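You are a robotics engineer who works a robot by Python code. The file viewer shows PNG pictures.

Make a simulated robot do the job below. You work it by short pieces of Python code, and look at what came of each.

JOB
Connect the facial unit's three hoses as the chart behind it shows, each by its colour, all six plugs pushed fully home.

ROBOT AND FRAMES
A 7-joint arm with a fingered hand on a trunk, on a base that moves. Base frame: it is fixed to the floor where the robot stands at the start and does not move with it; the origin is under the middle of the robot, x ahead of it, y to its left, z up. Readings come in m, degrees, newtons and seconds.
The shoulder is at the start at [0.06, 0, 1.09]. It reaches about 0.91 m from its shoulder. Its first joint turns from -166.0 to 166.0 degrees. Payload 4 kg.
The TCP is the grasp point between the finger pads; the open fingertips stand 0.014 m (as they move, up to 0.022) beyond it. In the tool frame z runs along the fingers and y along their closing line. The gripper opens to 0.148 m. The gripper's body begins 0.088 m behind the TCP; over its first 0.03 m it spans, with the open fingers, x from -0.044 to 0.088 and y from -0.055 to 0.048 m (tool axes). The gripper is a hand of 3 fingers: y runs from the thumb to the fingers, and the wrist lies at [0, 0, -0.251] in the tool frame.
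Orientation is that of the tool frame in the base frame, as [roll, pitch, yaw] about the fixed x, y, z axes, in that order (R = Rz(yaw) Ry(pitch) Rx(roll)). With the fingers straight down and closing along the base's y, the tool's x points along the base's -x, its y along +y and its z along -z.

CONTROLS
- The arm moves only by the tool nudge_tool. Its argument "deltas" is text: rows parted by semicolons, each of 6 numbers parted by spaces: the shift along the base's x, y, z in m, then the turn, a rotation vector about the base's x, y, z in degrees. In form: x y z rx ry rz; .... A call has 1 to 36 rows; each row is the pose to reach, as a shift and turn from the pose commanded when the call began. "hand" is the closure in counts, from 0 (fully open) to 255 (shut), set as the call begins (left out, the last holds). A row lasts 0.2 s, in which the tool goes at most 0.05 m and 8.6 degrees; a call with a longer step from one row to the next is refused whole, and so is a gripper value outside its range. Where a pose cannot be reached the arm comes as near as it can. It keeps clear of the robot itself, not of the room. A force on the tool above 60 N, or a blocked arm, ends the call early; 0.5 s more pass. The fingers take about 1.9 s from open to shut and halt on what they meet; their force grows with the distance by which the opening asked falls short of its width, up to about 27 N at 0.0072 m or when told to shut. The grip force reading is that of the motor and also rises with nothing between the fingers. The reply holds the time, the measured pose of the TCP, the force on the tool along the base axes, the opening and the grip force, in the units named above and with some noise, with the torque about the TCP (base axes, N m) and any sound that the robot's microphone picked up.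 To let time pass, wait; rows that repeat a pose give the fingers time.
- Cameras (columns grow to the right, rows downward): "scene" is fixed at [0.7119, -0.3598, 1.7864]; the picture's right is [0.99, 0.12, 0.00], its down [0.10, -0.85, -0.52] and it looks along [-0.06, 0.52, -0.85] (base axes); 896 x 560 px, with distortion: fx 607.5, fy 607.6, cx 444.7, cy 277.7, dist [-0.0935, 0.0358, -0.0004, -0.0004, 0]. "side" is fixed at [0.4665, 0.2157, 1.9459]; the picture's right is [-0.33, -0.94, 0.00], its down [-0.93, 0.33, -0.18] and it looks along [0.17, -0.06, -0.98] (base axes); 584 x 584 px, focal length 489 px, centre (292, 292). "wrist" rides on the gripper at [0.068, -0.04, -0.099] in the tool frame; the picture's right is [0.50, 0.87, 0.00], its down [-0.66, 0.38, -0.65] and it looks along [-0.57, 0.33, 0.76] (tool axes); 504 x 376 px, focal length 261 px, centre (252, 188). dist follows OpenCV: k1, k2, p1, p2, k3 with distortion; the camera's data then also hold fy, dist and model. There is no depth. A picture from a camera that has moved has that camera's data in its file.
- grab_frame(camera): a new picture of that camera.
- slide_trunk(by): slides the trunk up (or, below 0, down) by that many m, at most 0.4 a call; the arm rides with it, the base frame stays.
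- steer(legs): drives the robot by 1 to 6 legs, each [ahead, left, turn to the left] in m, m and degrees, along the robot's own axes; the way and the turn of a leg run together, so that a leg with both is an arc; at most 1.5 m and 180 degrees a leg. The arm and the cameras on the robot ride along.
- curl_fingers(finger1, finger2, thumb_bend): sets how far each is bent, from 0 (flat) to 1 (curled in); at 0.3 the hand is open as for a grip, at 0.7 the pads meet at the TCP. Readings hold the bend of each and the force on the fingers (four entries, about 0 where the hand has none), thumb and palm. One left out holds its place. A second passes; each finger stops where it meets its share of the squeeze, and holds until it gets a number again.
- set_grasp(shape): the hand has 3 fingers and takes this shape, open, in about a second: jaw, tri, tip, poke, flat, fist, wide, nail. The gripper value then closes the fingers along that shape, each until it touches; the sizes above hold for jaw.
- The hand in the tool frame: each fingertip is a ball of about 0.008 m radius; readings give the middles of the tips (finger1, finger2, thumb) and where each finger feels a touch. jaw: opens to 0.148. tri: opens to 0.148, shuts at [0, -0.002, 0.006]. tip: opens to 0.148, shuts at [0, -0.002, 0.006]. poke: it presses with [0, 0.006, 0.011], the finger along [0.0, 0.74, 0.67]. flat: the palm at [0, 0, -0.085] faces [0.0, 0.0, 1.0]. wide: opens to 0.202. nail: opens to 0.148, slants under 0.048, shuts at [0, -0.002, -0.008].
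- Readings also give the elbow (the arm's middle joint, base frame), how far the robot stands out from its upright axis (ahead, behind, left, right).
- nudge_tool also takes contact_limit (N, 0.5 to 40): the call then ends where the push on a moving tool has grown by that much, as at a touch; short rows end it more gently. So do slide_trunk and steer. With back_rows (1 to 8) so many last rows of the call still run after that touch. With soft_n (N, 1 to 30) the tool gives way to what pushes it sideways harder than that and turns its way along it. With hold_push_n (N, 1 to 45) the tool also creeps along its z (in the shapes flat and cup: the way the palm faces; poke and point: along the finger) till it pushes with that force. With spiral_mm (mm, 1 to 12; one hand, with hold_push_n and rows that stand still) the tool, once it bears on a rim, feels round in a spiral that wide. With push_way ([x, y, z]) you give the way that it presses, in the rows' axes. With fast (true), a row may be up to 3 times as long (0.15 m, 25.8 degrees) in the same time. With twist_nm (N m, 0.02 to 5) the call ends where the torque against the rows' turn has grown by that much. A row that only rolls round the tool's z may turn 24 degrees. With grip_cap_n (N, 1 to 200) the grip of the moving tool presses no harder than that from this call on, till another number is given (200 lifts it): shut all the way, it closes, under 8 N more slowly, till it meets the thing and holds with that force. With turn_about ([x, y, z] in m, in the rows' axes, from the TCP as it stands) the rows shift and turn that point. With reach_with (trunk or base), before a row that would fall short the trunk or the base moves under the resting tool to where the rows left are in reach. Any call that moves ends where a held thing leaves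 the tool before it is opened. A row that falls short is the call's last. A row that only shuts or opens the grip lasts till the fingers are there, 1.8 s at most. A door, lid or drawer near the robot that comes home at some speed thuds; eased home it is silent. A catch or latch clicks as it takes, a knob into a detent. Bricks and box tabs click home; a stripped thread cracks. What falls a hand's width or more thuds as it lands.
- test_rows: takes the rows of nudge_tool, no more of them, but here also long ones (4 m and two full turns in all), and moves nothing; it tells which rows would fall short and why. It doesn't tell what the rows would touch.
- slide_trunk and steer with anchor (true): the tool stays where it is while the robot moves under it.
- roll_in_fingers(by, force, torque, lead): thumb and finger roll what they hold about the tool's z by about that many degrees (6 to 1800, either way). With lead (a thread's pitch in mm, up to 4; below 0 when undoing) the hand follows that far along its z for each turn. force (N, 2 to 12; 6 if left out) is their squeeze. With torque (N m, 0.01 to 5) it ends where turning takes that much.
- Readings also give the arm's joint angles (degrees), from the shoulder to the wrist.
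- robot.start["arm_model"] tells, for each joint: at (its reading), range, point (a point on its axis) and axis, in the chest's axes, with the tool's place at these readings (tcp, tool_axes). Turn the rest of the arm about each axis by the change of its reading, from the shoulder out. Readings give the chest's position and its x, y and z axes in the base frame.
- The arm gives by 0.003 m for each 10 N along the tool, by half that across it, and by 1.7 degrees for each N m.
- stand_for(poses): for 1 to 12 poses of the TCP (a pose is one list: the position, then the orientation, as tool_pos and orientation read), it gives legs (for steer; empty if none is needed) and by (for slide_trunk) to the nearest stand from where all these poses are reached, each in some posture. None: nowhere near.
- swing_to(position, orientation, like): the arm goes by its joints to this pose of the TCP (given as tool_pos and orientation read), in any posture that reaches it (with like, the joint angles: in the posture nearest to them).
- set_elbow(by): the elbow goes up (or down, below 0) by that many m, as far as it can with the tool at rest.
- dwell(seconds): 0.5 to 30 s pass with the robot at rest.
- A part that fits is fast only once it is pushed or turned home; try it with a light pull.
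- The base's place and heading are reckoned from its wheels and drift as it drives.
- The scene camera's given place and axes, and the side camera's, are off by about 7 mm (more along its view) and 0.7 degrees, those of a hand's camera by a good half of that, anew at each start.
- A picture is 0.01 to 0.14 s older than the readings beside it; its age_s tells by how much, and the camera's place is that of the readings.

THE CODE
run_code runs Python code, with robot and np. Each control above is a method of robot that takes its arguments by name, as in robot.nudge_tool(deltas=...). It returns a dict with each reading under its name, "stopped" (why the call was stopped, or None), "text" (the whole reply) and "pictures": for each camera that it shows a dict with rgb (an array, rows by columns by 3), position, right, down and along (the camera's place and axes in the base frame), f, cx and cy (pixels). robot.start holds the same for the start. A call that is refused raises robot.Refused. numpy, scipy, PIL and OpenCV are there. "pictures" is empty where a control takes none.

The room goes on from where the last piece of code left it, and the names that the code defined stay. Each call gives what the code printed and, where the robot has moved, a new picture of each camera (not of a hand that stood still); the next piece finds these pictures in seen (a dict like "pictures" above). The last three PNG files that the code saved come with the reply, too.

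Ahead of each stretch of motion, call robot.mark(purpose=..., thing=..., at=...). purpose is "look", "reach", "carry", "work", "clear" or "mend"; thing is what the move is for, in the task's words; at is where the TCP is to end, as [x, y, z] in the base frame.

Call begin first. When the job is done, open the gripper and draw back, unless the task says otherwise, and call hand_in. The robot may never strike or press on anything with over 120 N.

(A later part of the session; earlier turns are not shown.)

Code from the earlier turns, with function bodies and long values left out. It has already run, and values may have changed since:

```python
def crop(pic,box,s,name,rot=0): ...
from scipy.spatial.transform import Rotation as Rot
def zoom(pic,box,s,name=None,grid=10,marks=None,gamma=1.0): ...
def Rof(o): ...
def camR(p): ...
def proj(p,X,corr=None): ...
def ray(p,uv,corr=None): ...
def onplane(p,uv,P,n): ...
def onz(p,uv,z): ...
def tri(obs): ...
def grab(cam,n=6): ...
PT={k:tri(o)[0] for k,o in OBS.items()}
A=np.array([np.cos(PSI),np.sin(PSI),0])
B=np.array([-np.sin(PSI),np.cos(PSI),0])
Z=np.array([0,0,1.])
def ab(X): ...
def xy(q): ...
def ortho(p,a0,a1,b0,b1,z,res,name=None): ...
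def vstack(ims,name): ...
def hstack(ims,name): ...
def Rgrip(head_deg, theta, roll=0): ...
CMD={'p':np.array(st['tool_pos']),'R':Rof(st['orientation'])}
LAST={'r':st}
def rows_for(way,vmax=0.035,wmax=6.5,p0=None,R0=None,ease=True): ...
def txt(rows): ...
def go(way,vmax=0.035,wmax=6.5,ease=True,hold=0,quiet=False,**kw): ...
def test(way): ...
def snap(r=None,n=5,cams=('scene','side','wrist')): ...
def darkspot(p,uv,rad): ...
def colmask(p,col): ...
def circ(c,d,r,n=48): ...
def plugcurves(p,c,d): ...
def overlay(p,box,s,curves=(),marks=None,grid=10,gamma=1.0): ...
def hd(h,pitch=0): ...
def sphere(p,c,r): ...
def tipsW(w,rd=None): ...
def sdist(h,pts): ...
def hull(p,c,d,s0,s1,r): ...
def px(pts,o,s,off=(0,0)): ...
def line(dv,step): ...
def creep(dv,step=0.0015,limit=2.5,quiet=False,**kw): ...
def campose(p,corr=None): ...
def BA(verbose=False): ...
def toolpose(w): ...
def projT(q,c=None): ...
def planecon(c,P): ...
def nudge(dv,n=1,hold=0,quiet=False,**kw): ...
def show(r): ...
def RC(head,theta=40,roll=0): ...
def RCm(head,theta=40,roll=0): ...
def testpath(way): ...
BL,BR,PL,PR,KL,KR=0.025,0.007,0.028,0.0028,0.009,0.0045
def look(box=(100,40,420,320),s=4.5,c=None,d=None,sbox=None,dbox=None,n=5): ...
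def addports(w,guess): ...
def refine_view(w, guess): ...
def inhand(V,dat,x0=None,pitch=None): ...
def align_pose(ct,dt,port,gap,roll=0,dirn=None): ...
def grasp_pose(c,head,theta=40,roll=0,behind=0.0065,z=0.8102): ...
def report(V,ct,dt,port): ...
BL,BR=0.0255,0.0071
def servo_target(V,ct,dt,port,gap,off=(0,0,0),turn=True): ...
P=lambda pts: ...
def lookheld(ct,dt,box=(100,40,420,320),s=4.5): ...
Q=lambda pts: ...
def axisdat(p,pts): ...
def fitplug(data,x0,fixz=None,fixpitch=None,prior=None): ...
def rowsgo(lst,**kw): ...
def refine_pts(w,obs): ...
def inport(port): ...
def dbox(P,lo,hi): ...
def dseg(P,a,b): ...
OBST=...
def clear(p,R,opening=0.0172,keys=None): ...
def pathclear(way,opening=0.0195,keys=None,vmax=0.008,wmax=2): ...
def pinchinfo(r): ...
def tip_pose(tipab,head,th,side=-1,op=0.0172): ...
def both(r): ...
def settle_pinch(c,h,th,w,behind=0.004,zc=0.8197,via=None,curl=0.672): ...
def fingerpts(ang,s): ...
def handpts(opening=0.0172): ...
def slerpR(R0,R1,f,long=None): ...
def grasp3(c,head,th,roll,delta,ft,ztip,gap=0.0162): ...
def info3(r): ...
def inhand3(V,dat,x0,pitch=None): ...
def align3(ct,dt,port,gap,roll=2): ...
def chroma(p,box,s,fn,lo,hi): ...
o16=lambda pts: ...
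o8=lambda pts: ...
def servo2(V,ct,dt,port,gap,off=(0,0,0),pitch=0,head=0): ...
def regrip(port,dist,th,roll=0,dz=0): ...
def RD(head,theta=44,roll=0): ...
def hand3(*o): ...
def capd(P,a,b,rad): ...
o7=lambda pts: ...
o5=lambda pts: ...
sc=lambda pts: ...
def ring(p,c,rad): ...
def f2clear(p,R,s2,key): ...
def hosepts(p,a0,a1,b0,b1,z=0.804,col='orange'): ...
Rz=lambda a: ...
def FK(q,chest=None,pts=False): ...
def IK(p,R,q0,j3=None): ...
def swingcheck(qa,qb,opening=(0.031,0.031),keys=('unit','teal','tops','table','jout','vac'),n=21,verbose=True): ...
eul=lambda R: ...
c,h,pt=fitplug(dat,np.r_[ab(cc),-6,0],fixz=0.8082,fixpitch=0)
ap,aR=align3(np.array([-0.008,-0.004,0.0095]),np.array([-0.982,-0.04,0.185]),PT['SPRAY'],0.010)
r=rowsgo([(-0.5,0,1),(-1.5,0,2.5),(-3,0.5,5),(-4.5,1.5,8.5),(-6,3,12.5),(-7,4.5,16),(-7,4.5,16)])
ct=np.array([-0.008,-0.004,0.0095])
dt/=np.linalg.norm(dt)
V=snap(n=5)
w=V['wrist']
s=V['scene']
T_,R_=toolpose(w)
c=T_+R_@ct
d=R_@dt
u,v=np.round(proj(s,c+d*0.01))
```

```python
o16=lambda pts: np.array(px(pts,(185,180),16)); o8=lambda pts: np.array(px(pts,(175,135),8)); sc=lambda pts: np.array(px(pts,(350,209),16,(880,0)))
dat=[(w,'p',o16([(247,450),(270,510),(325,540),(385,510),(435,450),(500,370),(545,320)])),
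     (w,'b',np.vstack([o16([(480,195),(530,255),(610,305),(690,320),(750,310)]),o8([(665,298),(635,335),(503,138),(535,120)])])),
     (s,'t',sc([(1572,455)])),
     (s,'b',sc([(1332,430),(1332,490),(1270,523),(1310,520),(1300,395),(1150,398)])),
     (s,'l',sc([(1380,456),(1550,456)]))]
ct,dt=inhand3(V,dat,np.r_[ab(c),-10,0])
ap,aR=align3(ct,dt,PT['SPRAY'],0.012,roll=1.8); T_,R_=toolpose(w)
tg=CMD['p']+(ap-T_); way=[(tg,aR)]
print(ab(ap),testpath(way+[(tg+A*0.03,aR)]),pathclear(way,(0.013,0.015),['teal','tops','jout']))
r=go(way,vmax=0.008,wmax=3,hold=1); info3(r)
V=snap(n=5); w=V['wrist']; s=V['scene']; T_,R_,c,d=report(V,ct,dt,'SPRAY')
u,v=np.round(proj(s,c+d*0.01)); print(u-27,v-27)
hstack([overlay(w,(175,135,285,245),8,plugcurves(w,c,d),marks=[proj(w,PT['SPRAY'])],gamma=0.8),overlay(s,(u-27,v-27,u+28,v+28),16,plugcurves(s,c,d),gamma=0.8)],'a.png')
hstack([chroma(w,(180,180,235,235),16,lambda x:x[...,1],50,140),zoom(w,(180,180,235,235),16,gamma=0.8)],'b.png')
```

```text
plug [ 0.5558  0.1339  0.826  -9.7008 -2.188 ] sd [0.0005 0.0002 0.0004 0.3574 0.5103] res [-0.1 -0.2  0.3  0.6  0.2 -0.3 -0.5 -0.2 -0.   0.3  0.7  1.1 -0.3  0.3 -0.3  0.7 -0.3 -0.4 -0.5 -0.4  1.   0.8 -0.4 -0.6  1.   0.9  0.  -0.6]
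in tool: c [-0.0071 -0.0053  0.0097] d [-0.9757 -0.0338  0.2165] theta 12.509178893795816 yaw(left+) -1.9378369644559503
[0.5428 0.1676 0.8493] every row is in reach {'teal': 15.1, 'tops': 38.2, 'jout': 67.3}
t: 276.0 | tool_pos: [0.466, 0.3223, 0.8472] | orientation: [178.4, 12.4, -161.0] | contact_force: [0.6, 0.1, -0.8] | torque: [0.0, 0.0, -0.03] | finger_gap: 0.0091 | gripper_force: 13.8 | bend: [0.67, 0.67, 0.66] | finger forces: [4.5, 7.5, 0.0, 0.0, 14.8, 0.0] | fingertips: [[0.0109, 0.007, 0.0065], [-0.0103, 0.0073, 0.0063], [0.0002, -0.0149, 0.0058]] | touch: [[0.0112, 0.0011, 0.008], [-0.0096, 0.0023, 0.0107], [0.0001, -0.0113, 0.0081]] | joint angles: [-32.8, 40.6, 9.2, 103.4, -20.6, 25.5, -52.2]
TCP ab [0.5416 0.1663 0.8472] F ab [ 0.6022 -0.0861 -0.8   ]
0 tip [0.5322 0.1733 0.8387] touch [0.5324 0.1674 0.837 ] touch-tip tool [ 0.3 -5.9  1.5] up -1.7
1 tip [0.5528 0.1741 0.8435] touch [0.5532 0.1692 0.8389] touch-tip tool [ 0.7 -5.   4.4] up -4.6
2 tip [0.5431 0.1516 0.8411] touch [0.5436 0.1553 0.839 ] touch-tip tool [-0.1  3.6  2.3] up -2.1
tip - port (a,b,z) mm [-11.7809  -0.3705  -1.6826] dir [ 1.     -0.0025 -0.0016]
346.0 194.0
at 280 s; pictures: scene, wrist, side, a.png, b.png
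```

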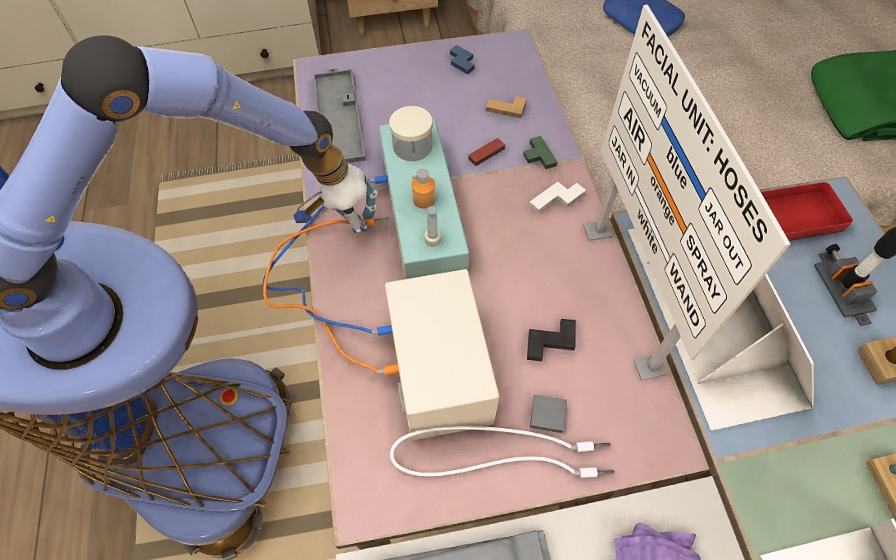

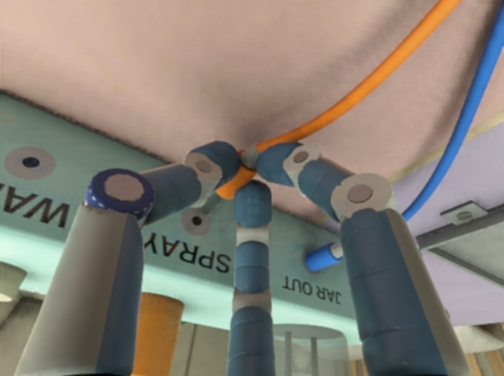

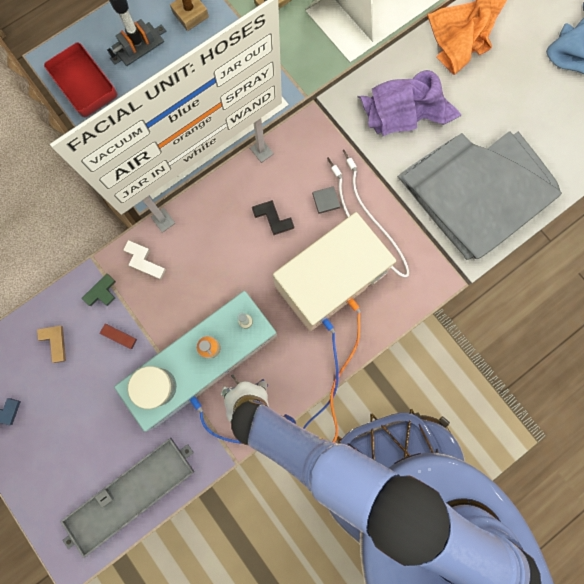

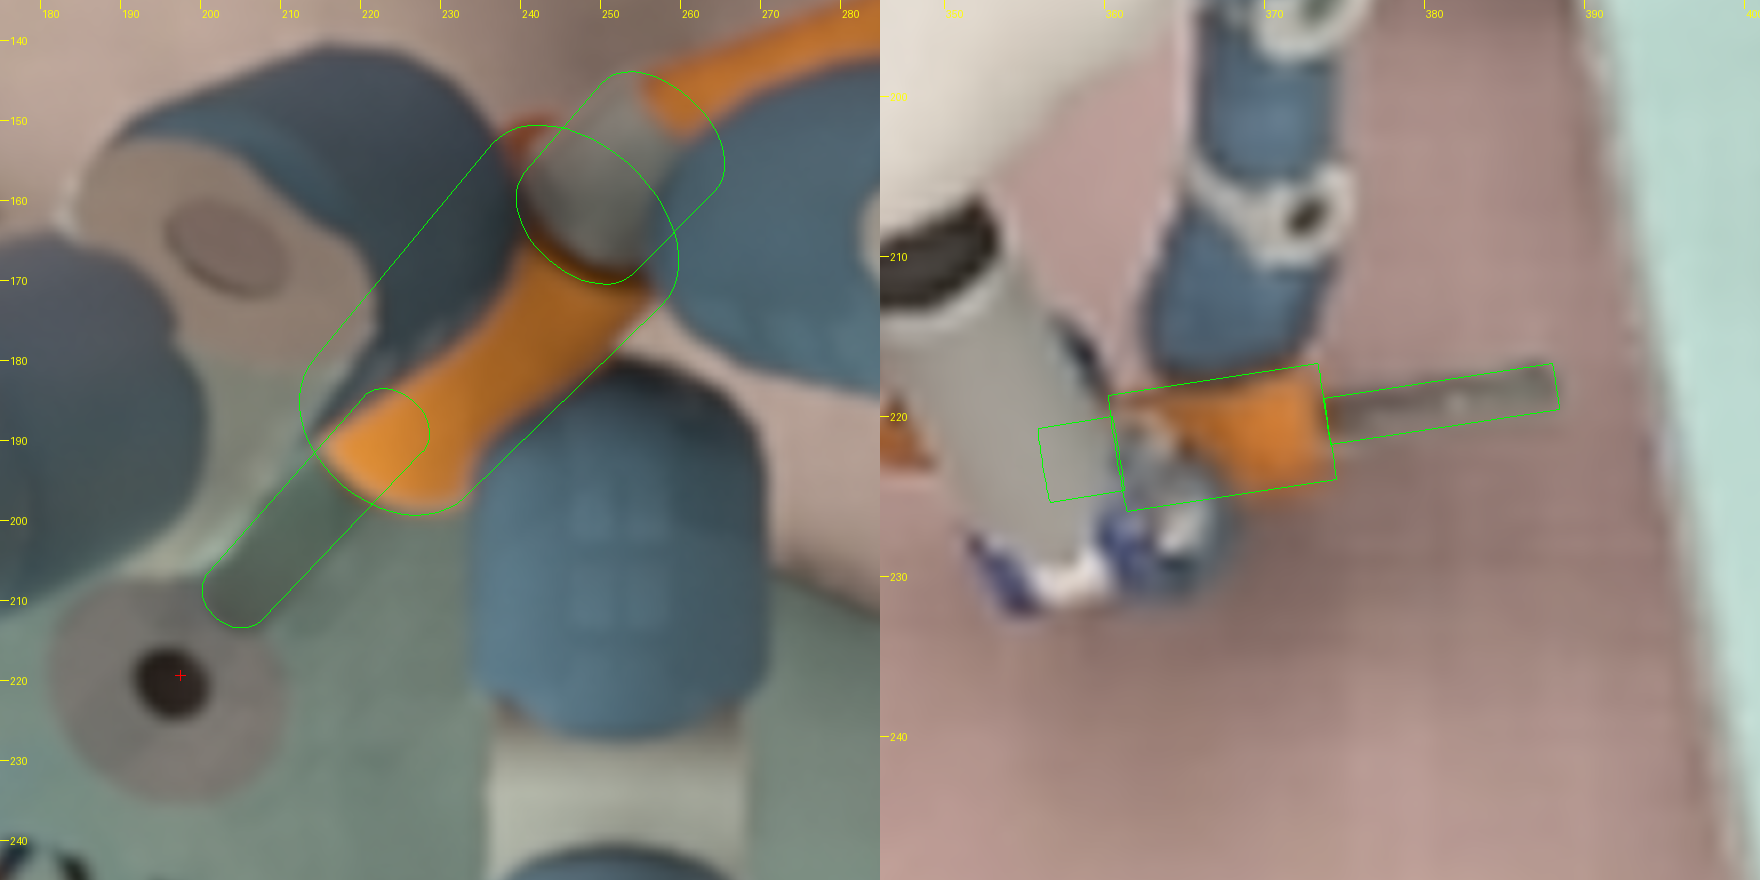

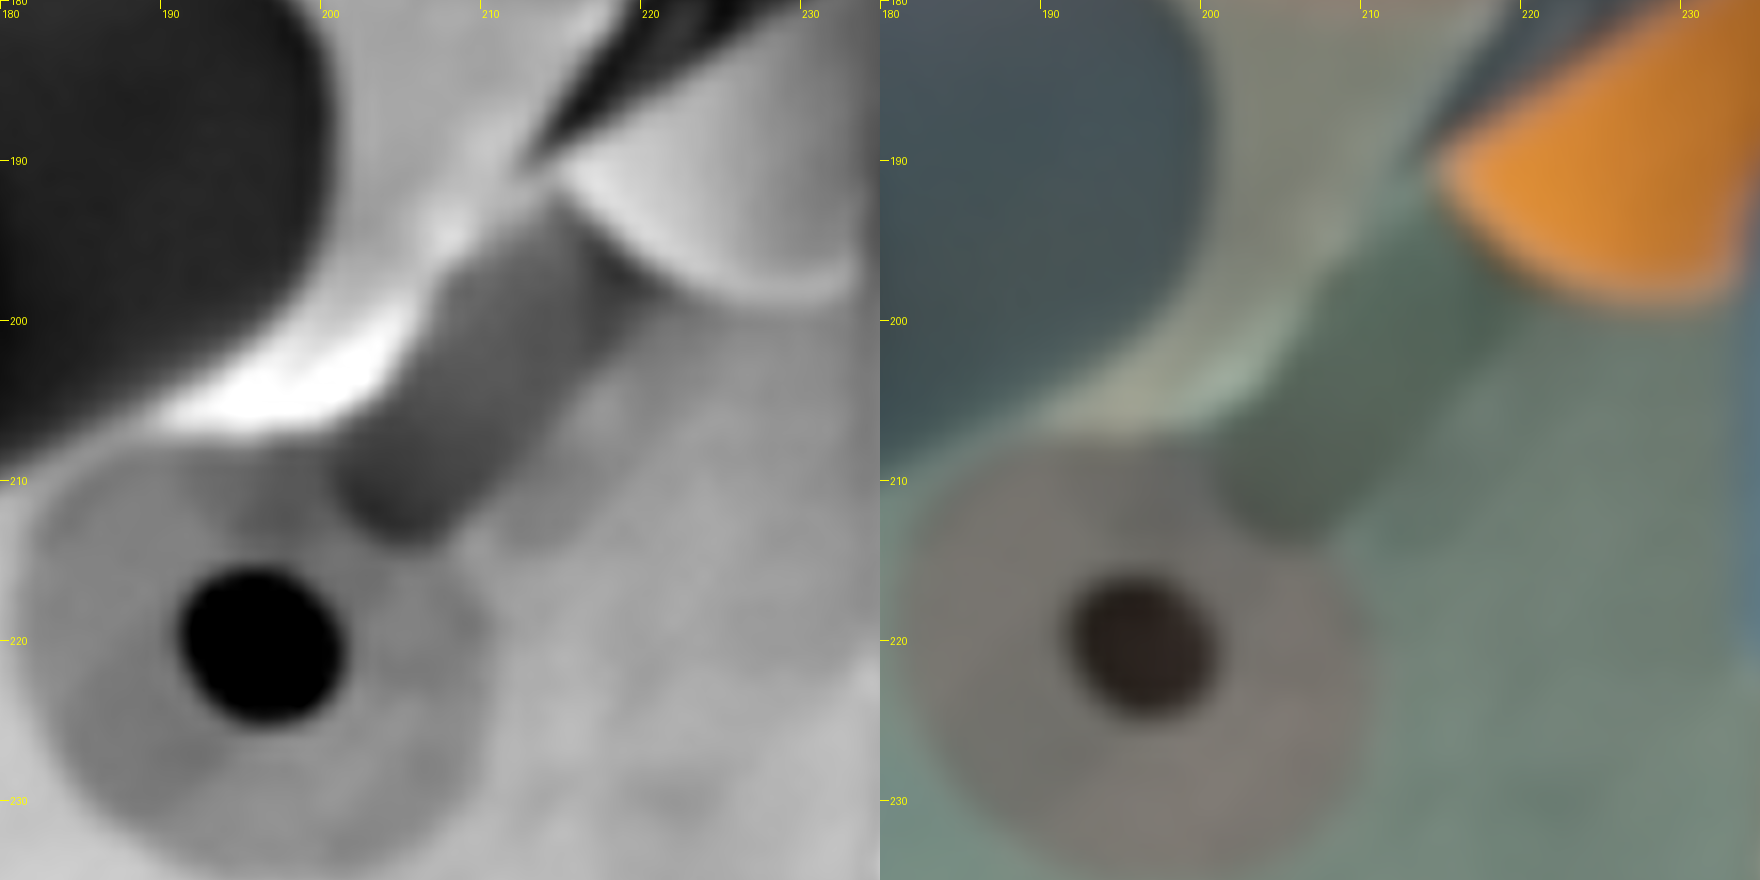

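```python
refine_pts(w,[('SPRAY',darkspot(w,(196,220),7)),('WAND',darkspot(w,(31,162),10))])
o16=lambda pts: np.array(px(pts,(180,180),16)); sc=lambda pts: np.array(px(pts,(346,194),16,(880,0)))
dat=[(w,'p',o16([(330,450),(352,512),(405,548),(460,525),(520,455),(590,375),(640,315)])),
     (w,'b',np.vstack([o16([(562,195),(620,255),(700,300),(780,313),(840,303)]),o8([(655,290),(622,335),(503,133),(540,114)])])),
     (s,'t',sc([(1556,390)])),
     (s,'b',sc([(1322,400),(1328,460),(1260,500),(1310,490),(1290,372),(1160,392)])),
     (s,'l',sc([(1360,420),(1530,394)]))]
ct,dt=inhand3(V,dat,np.r_[ab(c),0,0]); report(V,ct,dt,'SPRAY')
p_,R2,Tn,Rn=servo2(V,ct,dt,'SPRAY',0.0035)
print([clear(Tn+A*x,Rn,(0.013,0.015),['teal','tops']) for x in (0.012,0.016,0.02)])
r=go([(p_,R2)],vmax=0.004,wmax=2,hold=1); info3(r)
V=snap(n=5); w=V['wrist']; s=V['scene']
refine_pts(w,[('WAND',darkspot(w,proj(w,PT['WAND']),10))])
T_,R_,c,d=report(V,ct,dt,'SPRAY')
hstack([overlay(w,(180,180,235,235),16,plugcurves(w,c,d),marks=[proj(w,PT['SPRAY'])],gamma=0.8),chroma(w,(180,180,235,235),16,lambda x:x[...,1],30,130)],'a.png')
```

```text
view corr mm [-1.0817  0.1782 -0.2224] [ 0.26  0.08 -0.11 -0.15]
plug [0.552  0.163  0.8382 0.3522 1.2228] sd [0.0004 0.0002 0.0004 0.3474 0.5087] res [ 0.3 -0.4  0.1  0.2  0.1 -0.1 -0.3 -0.   0.   0.2  0.6  1.2 -0.8  0.1 -0.5  0.9 -0.1 -0.4 -0.  -0.3  0.3  0.2 -0.1  0.1  0.3  0.7  0.2 -0.3]
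in tool: c [-0.0078 -0.0051  0.011 ] d [-0.9807 -0.0245  0.1937] theta 11.174571824463087 yaw(left+) -1.405469902119529
tip - port (a,b,z) mm [-11.993    0.4497  -2.1389] dir [0.9998 0.0061 0.0213]
delta ab mm [ 8.7105 -0.1378  3.222 ] turn [-0.      1.2228 -0.3521]
[{'teal': 9.1, 'tops': 25.2}, {'teal': 5.1, 'tops': 21.2}, {'teal': 1.1, 'tops': 17.2}]
t: 280.9 | tool_pos: [0.476, 0.3277, 0.8509] | orientation: [178.3, 11.4, -161.0] | contact_force: [-0.4, -0.3, -0.4] | torque: [0.0, 0.05, -0.01] | finger_gap: 0.0084 | gripper_force: 12.0 | bend: [0.67, 0.67, 0.66] | finger forces: [4.3, 7.4, 0.0, 0.0, 14.0, 0.0] | fingertips: [[0.0109, 0.007, 0.0065], [-0.0103, 0.0073, 0.0063], [0.0002, -0.0149, 0.0058]] | touch: [[0.0101, 0.0003, 0.0086], [-0.0096, 0.0022, 0.0122], [0.0004, -0.0113, 0.008]] | joint angles: [-31.1, 41.8, 10.8, 100.1, -19.7, 28.6, -54.2]
TCP ab [0.5528 0.1684 0.8509] F ab [-0.472 -0.165 -0.4  ]
0 tip [0.5432 0.1754 0.8426] touch [0.5446 0.1688 0.8405] touch-tip tool [-0.8 -6.7  2.1] up -2.1
1 tip [0.5639 0.1762 0.847 ] touch [0.5645 0.1713 0.8409] touch-tip tool [ 0.7 -5.1  5.9] up -6.1
2 tip [0.5542 0.1537 0.8447] touch [0.5543 0.1574 0.8427] touch-tip tool [0.2 3.6 2.2] up -2.1
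view corr mm [-0.1877 -0.022  -0.2785] [ 0.01 -0.04]
tip - port (a,b,z) mm [-1.7317  0.5042  0.1083] dir [1.     0.0049 0.0031]
at 281 s; pictures: scene, wrist, side, a.png
```

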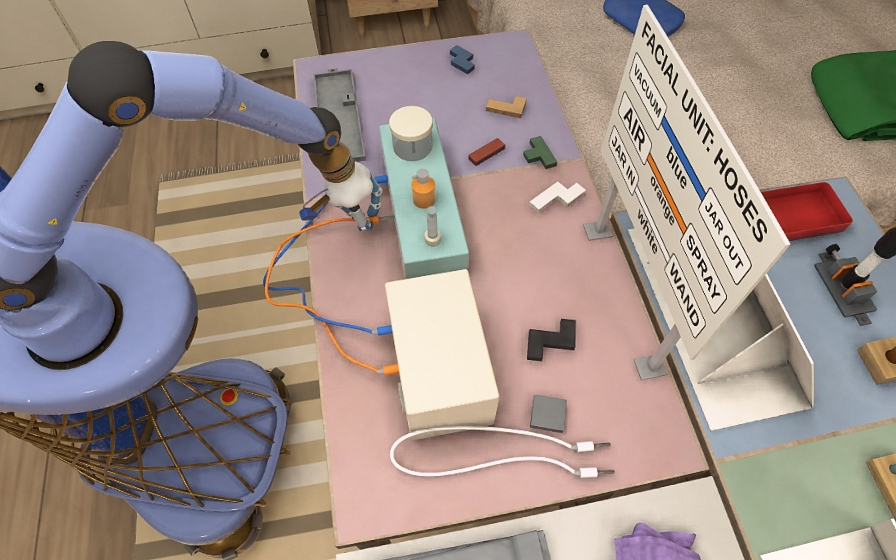

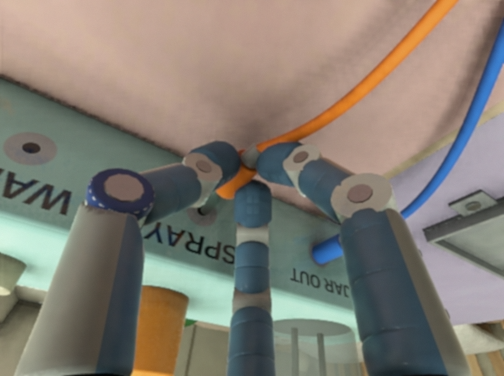

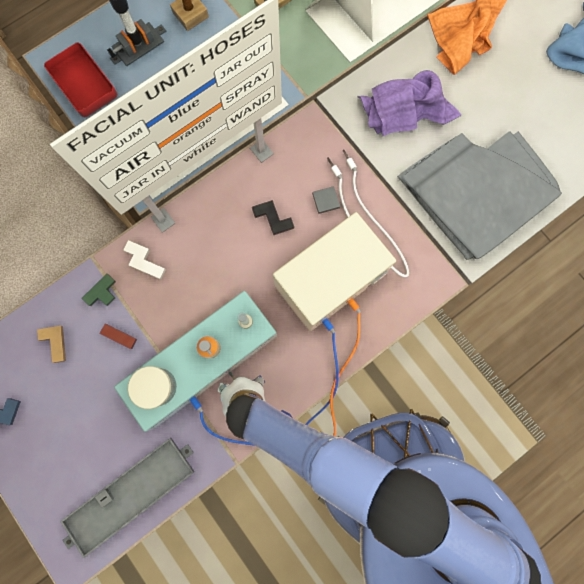

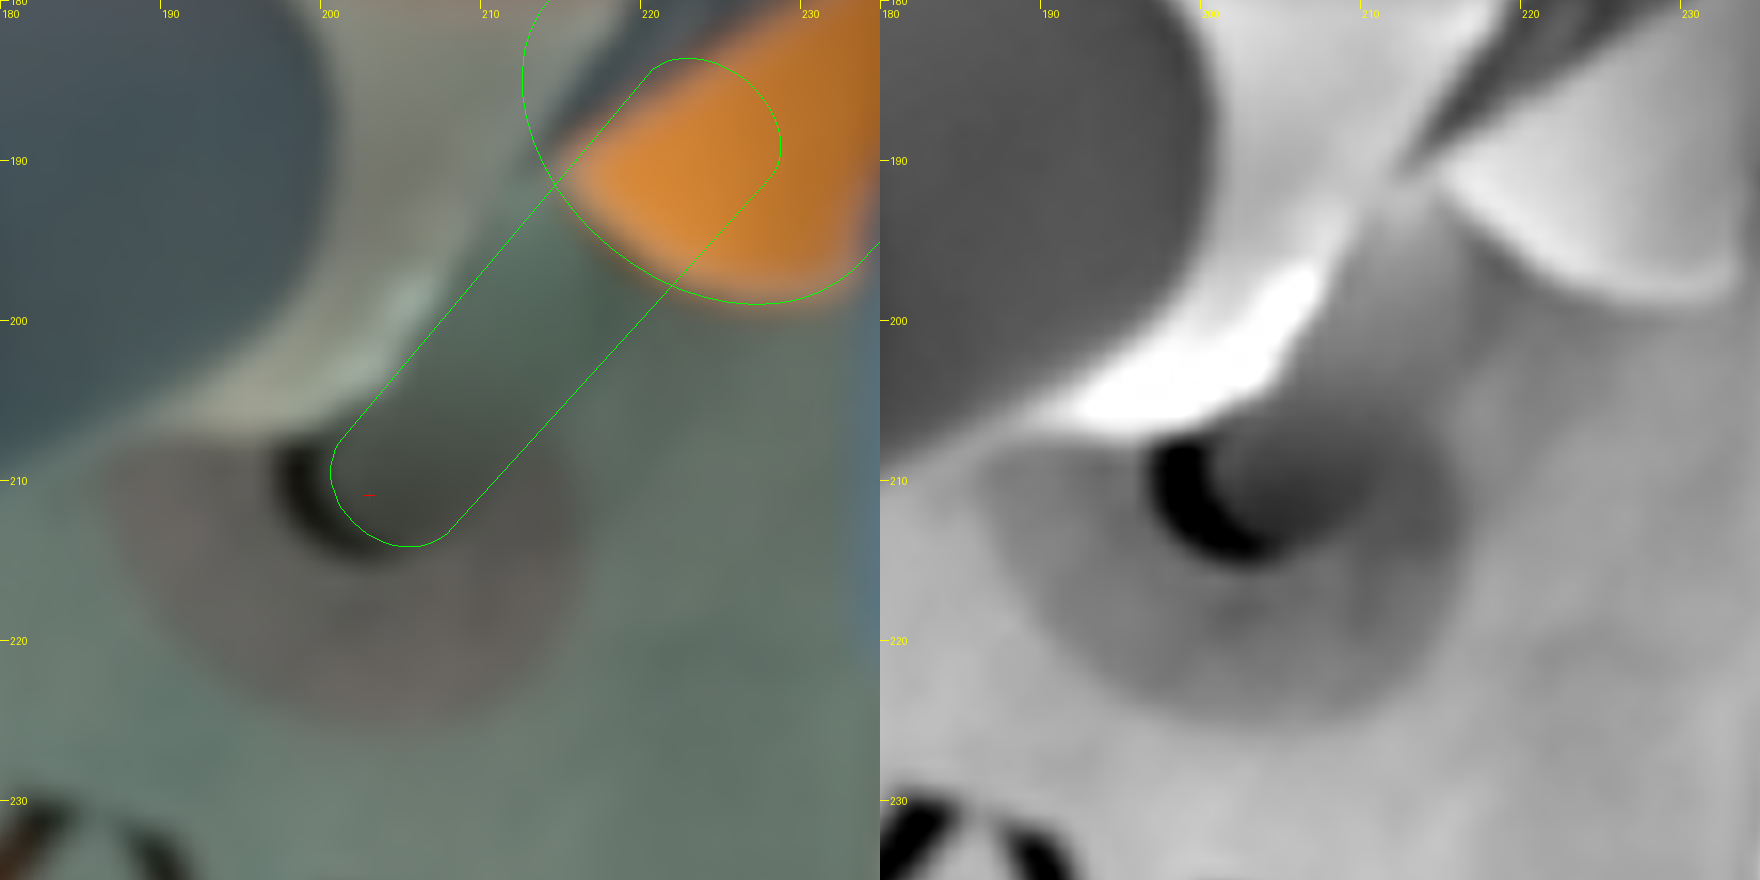

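```python
refine_pts(w,[('WAND',darkspot(w,proj(w,PT['WAND']),10)),('SPRAY',np.array([202.2,210.8]))])
T_,R_,c,d=report(V,ct,dt,'SPRAY')
e=ab(c+d*(BL/2+PL)-PT['SPRAY'])*1000; g=-e[0]
robot.mark(purpose='work',thing='orange hose plug into the SPRAY port',at=list(map(float,CMD['p']+A*(g+15)/1000)))
lst=[(0.3,-e[1],-e[2])]+[(x,-e[1],-e[2]) for x in np.arange(g,g+16.1,2)]
r=rowsgo(lst,contact_limit=14); info3(r)
V=snap(n=4); w=V['wrist']; s=V['scene']
refine_pts(w,[('WAND',darkspot(w,proj(w,PT['WAND']),11))])
T_,R_,c,d=report(V,ct,dt,'SPRAY'); print(clear(T_,R_,(0.013,0.015),['teal']))
u,v=np.round(proj(s,c+d*0.01)); print(u-27,v-27)
hstack([overlay(w,(175,135,285,245),8,plugcurves(w,c,d),marks=[proj(w,PT['SPRAY'])],gamma=0.8),overlay(s,(u-27,v-27,u+28,v+28),16,plugcurves(s,c,d),gamma=0.8)],'a.png')
```

```text
view corr mm [-0.7795  0.2172  0.067 ] [-0.11 -0.04  0.23  0.01]
tip - port (a,b,z) mm [-2.3356  0.7682  0.4468] dir [1.     0.0052 0.0031]
t: 283.3 | tool_pos: [0.4911, 0.3307, 0.851] | orientation: [178.2, 11.3, -161.1] | contact_force: [-5.5, -2.9, 1.4] | torque: [-0.05, 0.05, -0.07] | finger_gap: 0.0082 | gripper_force: 14.3 | bend: [0.67, 0.68, 0.66] | finger forces: [5.0, 8.4, 0.0, 0.1, 15.4, 0.0] | fingertips: [[0.0109, 0.0053, 0.0072], [-0.0103, 0.0073, 0.0063], [0.0002, -0.0149, 0.0058]] | touch: [[0.0109, 0.0001, 0.0092], [-0.01, 0.0018, 0.0133], [0.0001, -0.0113, 0.0077]] | joint angles: [-30.1, 43.8, 11.5, 96.2, -19.4, 30.8, -55.5]
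TCP ab [0.5681 0.1667 0.851 ] F ab [-6.1194 -1.1012  1.4   ]
0 tip [0.5587 0.172  0.842 ] touch [0.5592 0.1669 0.8399] touch-tip tool [ 0.  -5.2  2. ] up -2.1
1 tip [0.5792 0.1745 0.8471] touch [0.5805 0.1692 0.84  ] touch-tip tool [ 0.3 -5.5  7. ] up -7.1
2 tip [0.5695 0.152  0.8448] touch [0.5698 0.1557 0.8431] touch-tip tool [-0.1  3.6  1.9] up -1.7
view corr mm [ 0.2701  0.7077 -0.0506] [0.05 0.04]
tip - port (a,b,z) mm [13.1137 -0.0409  0.0794] dir [1.     0.0042 0.0008]
{'teal': 4.6}
358.0 191.0
at 283 s; pictures: scene, wrist, side, a.png
```

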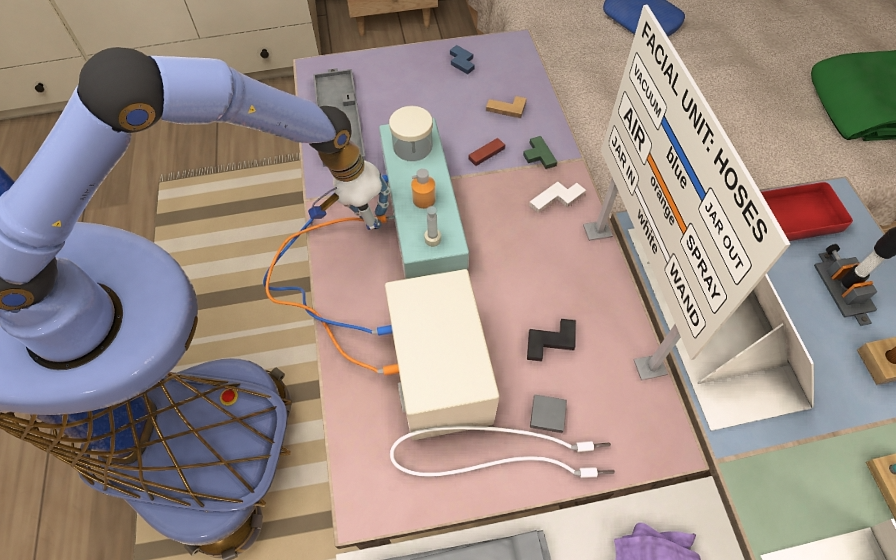

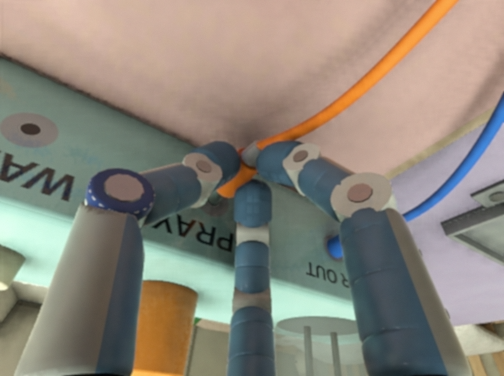

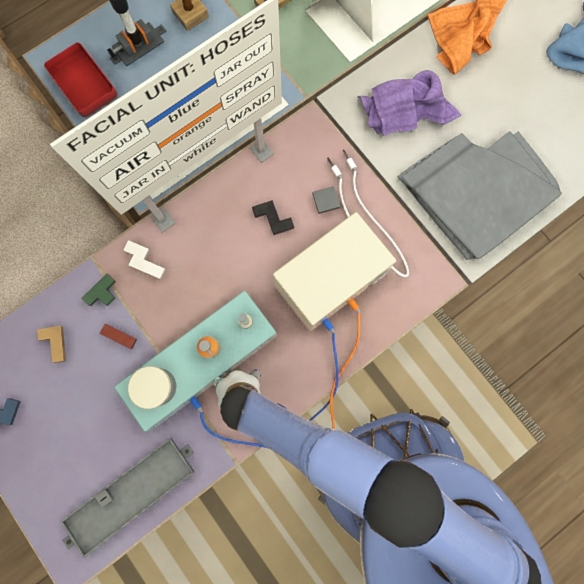

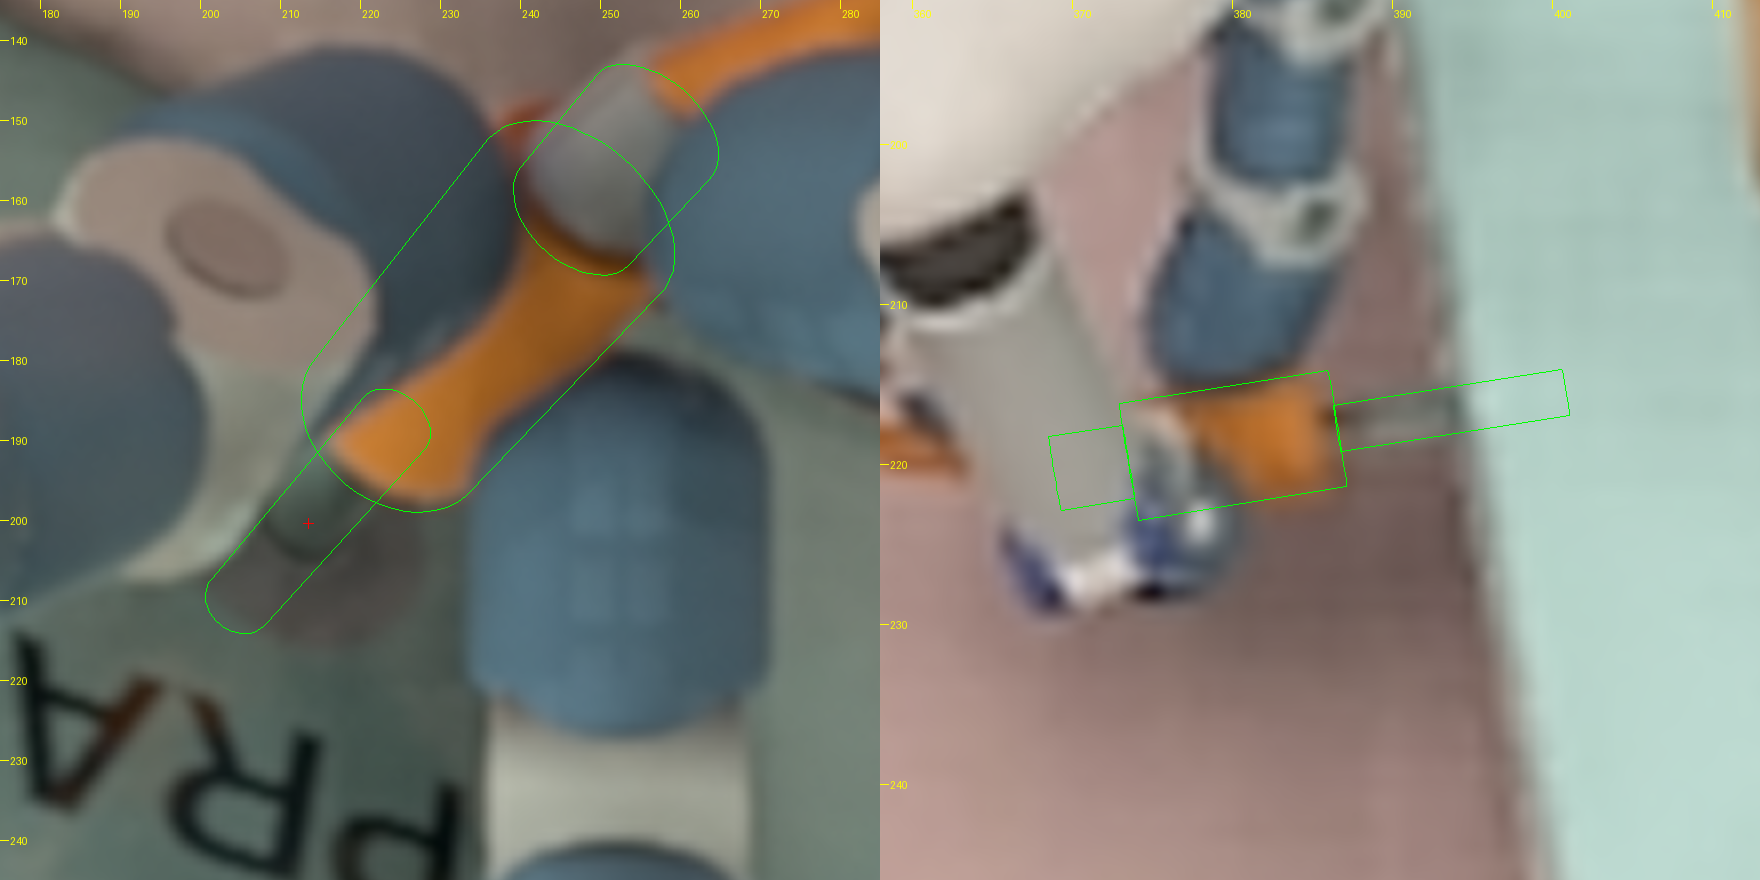

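```python
def setplug(port,depth):
    q=ab(PT[port]); f=q[0]-(PL-depth)
    OBST['plug']=lambda P: capd(P,[f-BL+0.003,q[1],q[2]],[f-0.003,q[1],q[2]],0.0071)
    return f-BL
def pushpose(port,depth,th=52):
    q=ab(PT[port]); return xy([setplug(port,depth)-0.0042,q[1],q[2]+0.007]),RD(0,th)
pp,Rr=pushpose('SPRAY',0.012); print(ab(pp),PL,BL)
p0=CMD['p'].copy(); R0=CMD['R'].copy()
way=[(p0+xy([-0.006,-0.001,0.008]),slerpR(R0,Rr,0.25)),(pp+Z*0.007+B*0.001,slerpR(R0,Rr,0.7)),(pp,Rr)]
rows=rows_for(way,0.01,7); print(len(rows)); print(robot.test_rows(deltas=txt(rows))['text'][:400])
print(pathclear(way,(0.0265,0.0178,0.0265),['teal','tops','jout','plug','table']))
print(testpath(way+[(pp+A*0.024,Rr)]))
```

```text
[0.559  0.1628 0.8482] 0.028 0.0255
10
every row is in reach
fingertips at the last pose, as now bent (base frame): [[0.482, 0.334, 0.838], [0.496, 0.329, 0.853], [0.488, 0.312, 0.838]]
{'teal': -1.0, 'tops': 17.7, 'plug': 0.4, 'table': 25.1, 'jout': 60.2}
every row is in reach
at 283 s; pictures: scene, wrist, side
```

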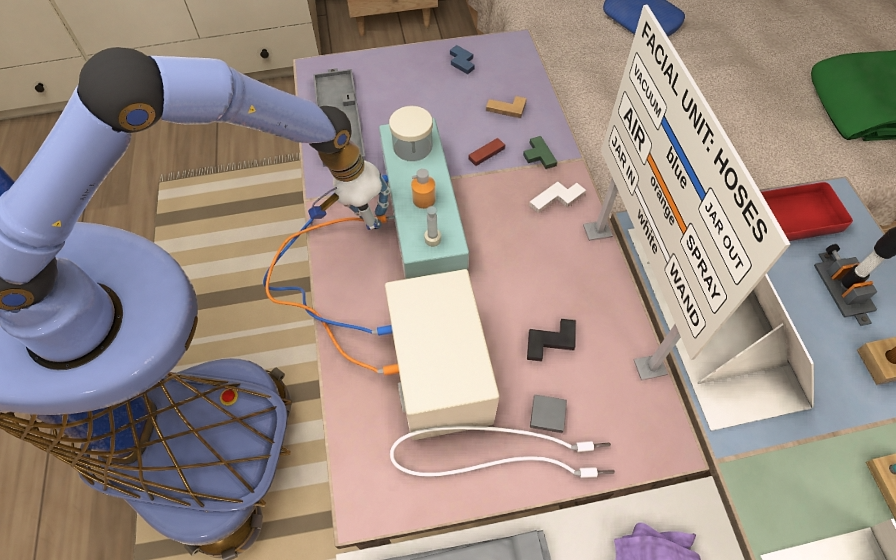

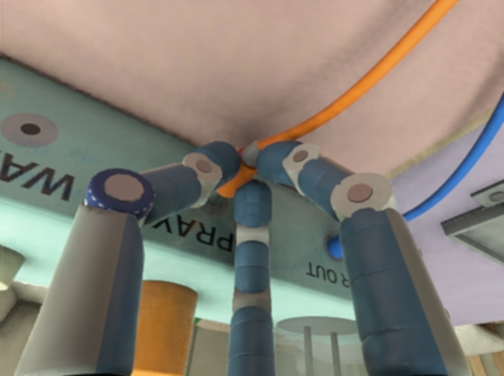

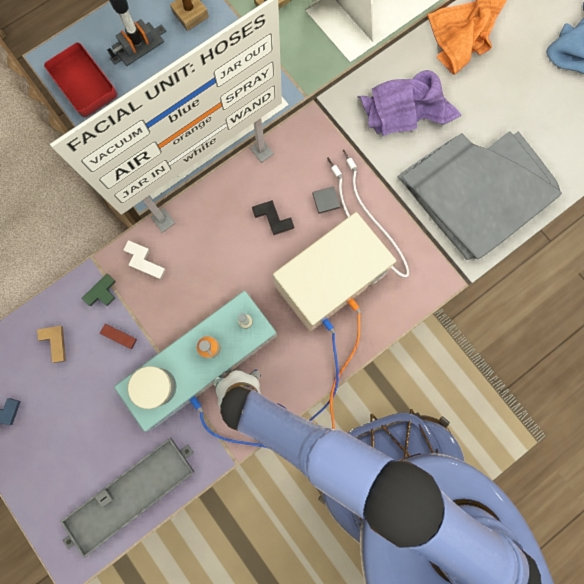

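```python
way=[(p0+xy([-0.004,0,0.0005]),R0),(p0+xy([-0.011,-0.002,0.007]),slerpR(R0,Rr,0.25)),(pp+Z*0.006+B*0.001-A*0.002,slerpR(R0,Rr,0.7)),(pp,Rr)]
rows=rows_for(way,0.003,7)
for q in rows:
    print(np.round(ab(q[:3])*1000,1),clear(CMD['p']+q[:3],Rot.from_rotvec(np.radians(q[3:])).as_matrix()@CMD['R'],(0.024,0.024),['teal','plug']))
print(robot.test_rows(deltas=txt(rows))['text'][:200])
```

```text
[-1.  0.  0.] {'teal': -5.7, 'plug': 3.7}
[-3.   0.   0.3] {'teal': -3.7, 'plug': 3.4}
[-5.4 -0.1  1.2] {'teal': -1.3, 'plug': 3.5}
[-7.6 -0.7  3.4] {'teal': 1.3, 'plug': 4.3}
[-9.5 -1.5  5.8] {'teal': 3.9, 'plug': 6.0}
[-10.9  -2.    7. ] {'teal': 6.4, 'plug': 7.4}
[-12.   -2.2   6.7] {'teal': 9.4, 'plug': 8.1}
[-12.9  -2.3   5.8] {'teal': 13.1, 'plug': 8.6}
[-13.5  -2.5   4.6] {'teal': 16.3, 'plug': 9.0}
[-13.6  -2.7   3.2] {'teal': 18.3, 'plug': 8.8}
[-13.   -3.1   0.9] {'teal': 18.5, 'plug': 8.6}
[-12.1  -3.5  -1.2] {'teal': 18.5, 'plug': 7.6}
[-11.6  -3.6  -2.3] {'teal': 18.5, 'plug': 7.1}
every row is in reach
fingertips at the last pose, as now bent (base frame): [[0.482, 0.334, 0.838], [0.496, 0.329, 0.853], [0.488, 0.312, 0.838]]
at 283 s; pictures: scene, wrist, side
```

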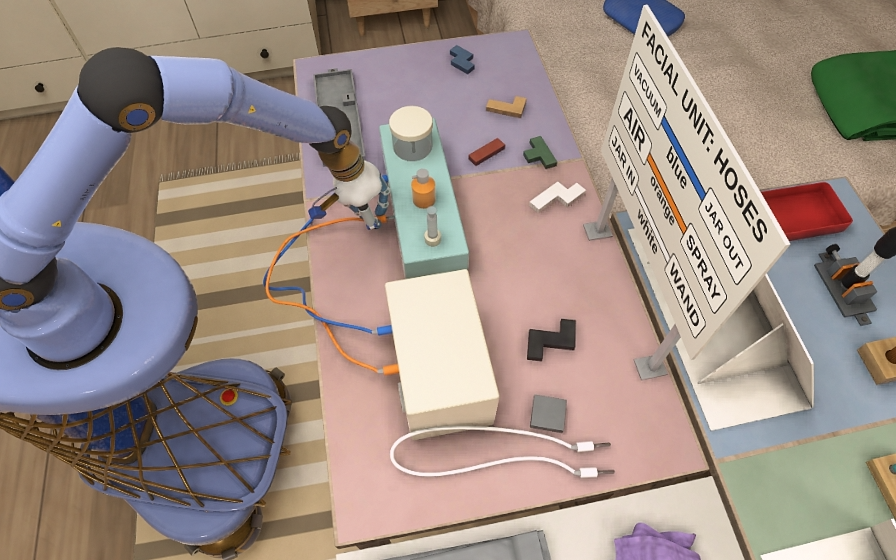

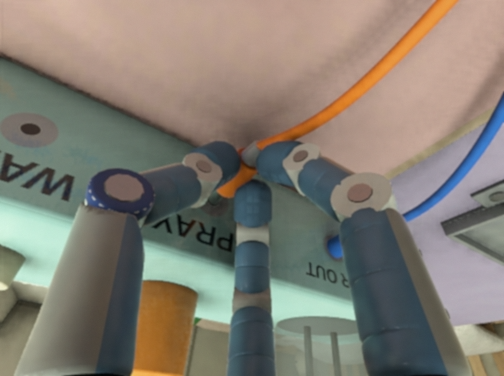

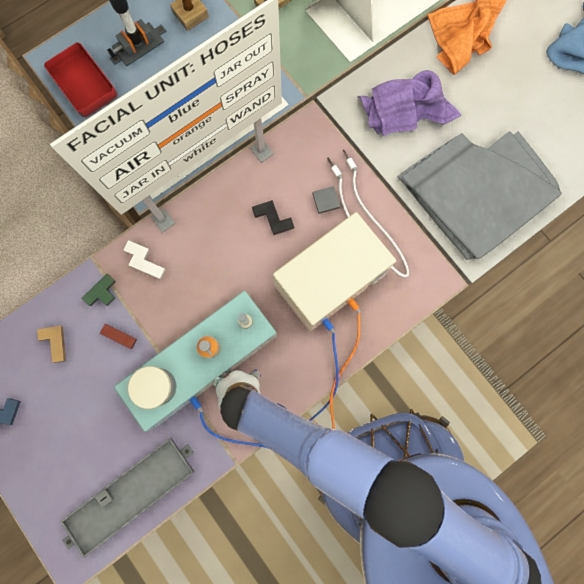

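```python
robot.mark(purpose='reach',thing='rear of the orange plug in SPRAY, to press it home',at=list(map(float,pp)))
r=rowsgo([(-3,0,0)])
r=robot.curl_fingers(finger1=0.60,finger2=0.657,thumb_bend=0.60); LAST['r']=r; show(r)
w=grab('wrist',3); c=PT['SPRAY']+A*(0.012-PL-BL/2)
refine_pts(w,[('WAND',darkspot(w,proj(w,PT['WAND']),11))])
im0=overlay(w,(175,125,285,235),7,plugcurves(w,c,A),gamma=0.8)
p0=CMD['p'].copy()
way=[(p0+xy([-0.005,-0.001,0.007]),slerpR(R0,Rr,0.22)),(pp+Z*0.006+B*0.001-A*0.001,slerpR(R0,Rr,0.7)),(pp,Rr)]
r=go(way,vmax=0.008,wmax=7,hold=1)
V=snap(n=4); w=V['wrist']; s=V['scene']; T_,R_=toolpose(w); print('TCP',ab(T_))
cl=[T_+R_@np.array([0,-0.014,0.005]),T_+R_@np.array([0.866*0.014,0.007,0.005])]
u,v=np.round(proj(s,c)); print(u-27,v-27)
hstack([overlay(w,(190,110,320,240),6,plugcurves(w,c,A),marks=[proj(w,q) for q in cl],gamma=0.8),overlay(s,(u-27,v-27,u+28,v+28),14,plugcurves(s,c,A),marks=[proj(s,q) for q in cl],gamma=0.8)],'a.png'); im0.save('b.png')
```

```text
t: 283.8 | tool_pos: [0.4909, 0.3306, 0.8511] | orientation: [178.2, 11.4, -161.1] | contact_force: [0.4, -0.7, 0.9] | torque: [0.01, -0.02, -0.03] | finger_gap: 0.0081 | gripper_force: 13.5 | bend: [0.67, 0.67, 0.66] | finger forces: [4.6, 8.3, 0.1, 0.1, 14.9, 0.1] | fingertips: [[0.0109, 0.0053, 0.0072], [-0.0103, 0.0073, 0.0063], [0.0002, -0.0149, 0.0058]] | touch: [[0.0115, 0.0001, 0.0089], [-0.0103, 0.0021, 0.0134], [0.0, -0.0113, 0.0081]] | joint angles: [-30.2, 43.6, 11.4, 96.5, -19.5, 30.4, -55.4]
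TCP ab [0.5679 0.1667 0.8511] F ab [ 0.1696 -0.7882  0.9   ]
t: 285.1 | tool_pos: [0.4911, 0.3308, 0.851] | orientation: [178.2, 11.4, -161.0] | contact_force: [0.2, -0.8, 0.6] | mean force: [0.15, 0.03, 0.41] | torque: [0.04, -0.04, -0.02] | finger_gap: 0.0289 | gripper_force: 0.0 | bend: [0.61, 0.66, 0.6] | finger forces: [0.0, 0.1, 0.0, 0.0, 0.0, 0.1] | fingertips: [[0.0216, 0.0124, 0.0058], [-0.0139, 0.0083, 0.0058], [-0.0001, -0.026, 0.0057]] | joint angles: [-30.2, 43.6, 11.4, 96.5, -19.5, 30.4, -55.4]
TCP ab [0.5681 0.1668 0.851 ] F ab [ 0.152  -0.0168  0.41  ]
view corr mm [-0.3549  0.5541 -0.822 ] [ 0.08 -0.07]
t: 287.7 | tool_pos: [0.4841, 0.3248, 0.8481] | orientation: [147.5, 43.2, 154.5] | contact_force: [0.4, 0.4, -0.4] | torque: [0.0, 0.01, 0.0] | finger_gap: 0.0304 | gripper_force: 0.0 | bend: [0.6, 0.65, 0.6] | finger forces: [0.0, 0.0, 0.0, 0.0, 0.1, 0.0] | fingertips: [[0.022, 0.0126, 0.0059], [-0.0143, 0.0092, 0.0056], [-0.0001, -0.026, 0.0057]] | joint angles: [-84.1, 54.3, -40.1, 125.5, 13.1, -30.1, -22.3]
TCP ab [0.5596 0.1632 0.8481] F ab [ 0.5022  0.2603 -0.4   ]
TCP [0.5573 0.1637 0.8473]
352.0 192.0
at 288 s; pictures: scene, wrist, side, a.png, b.png
```

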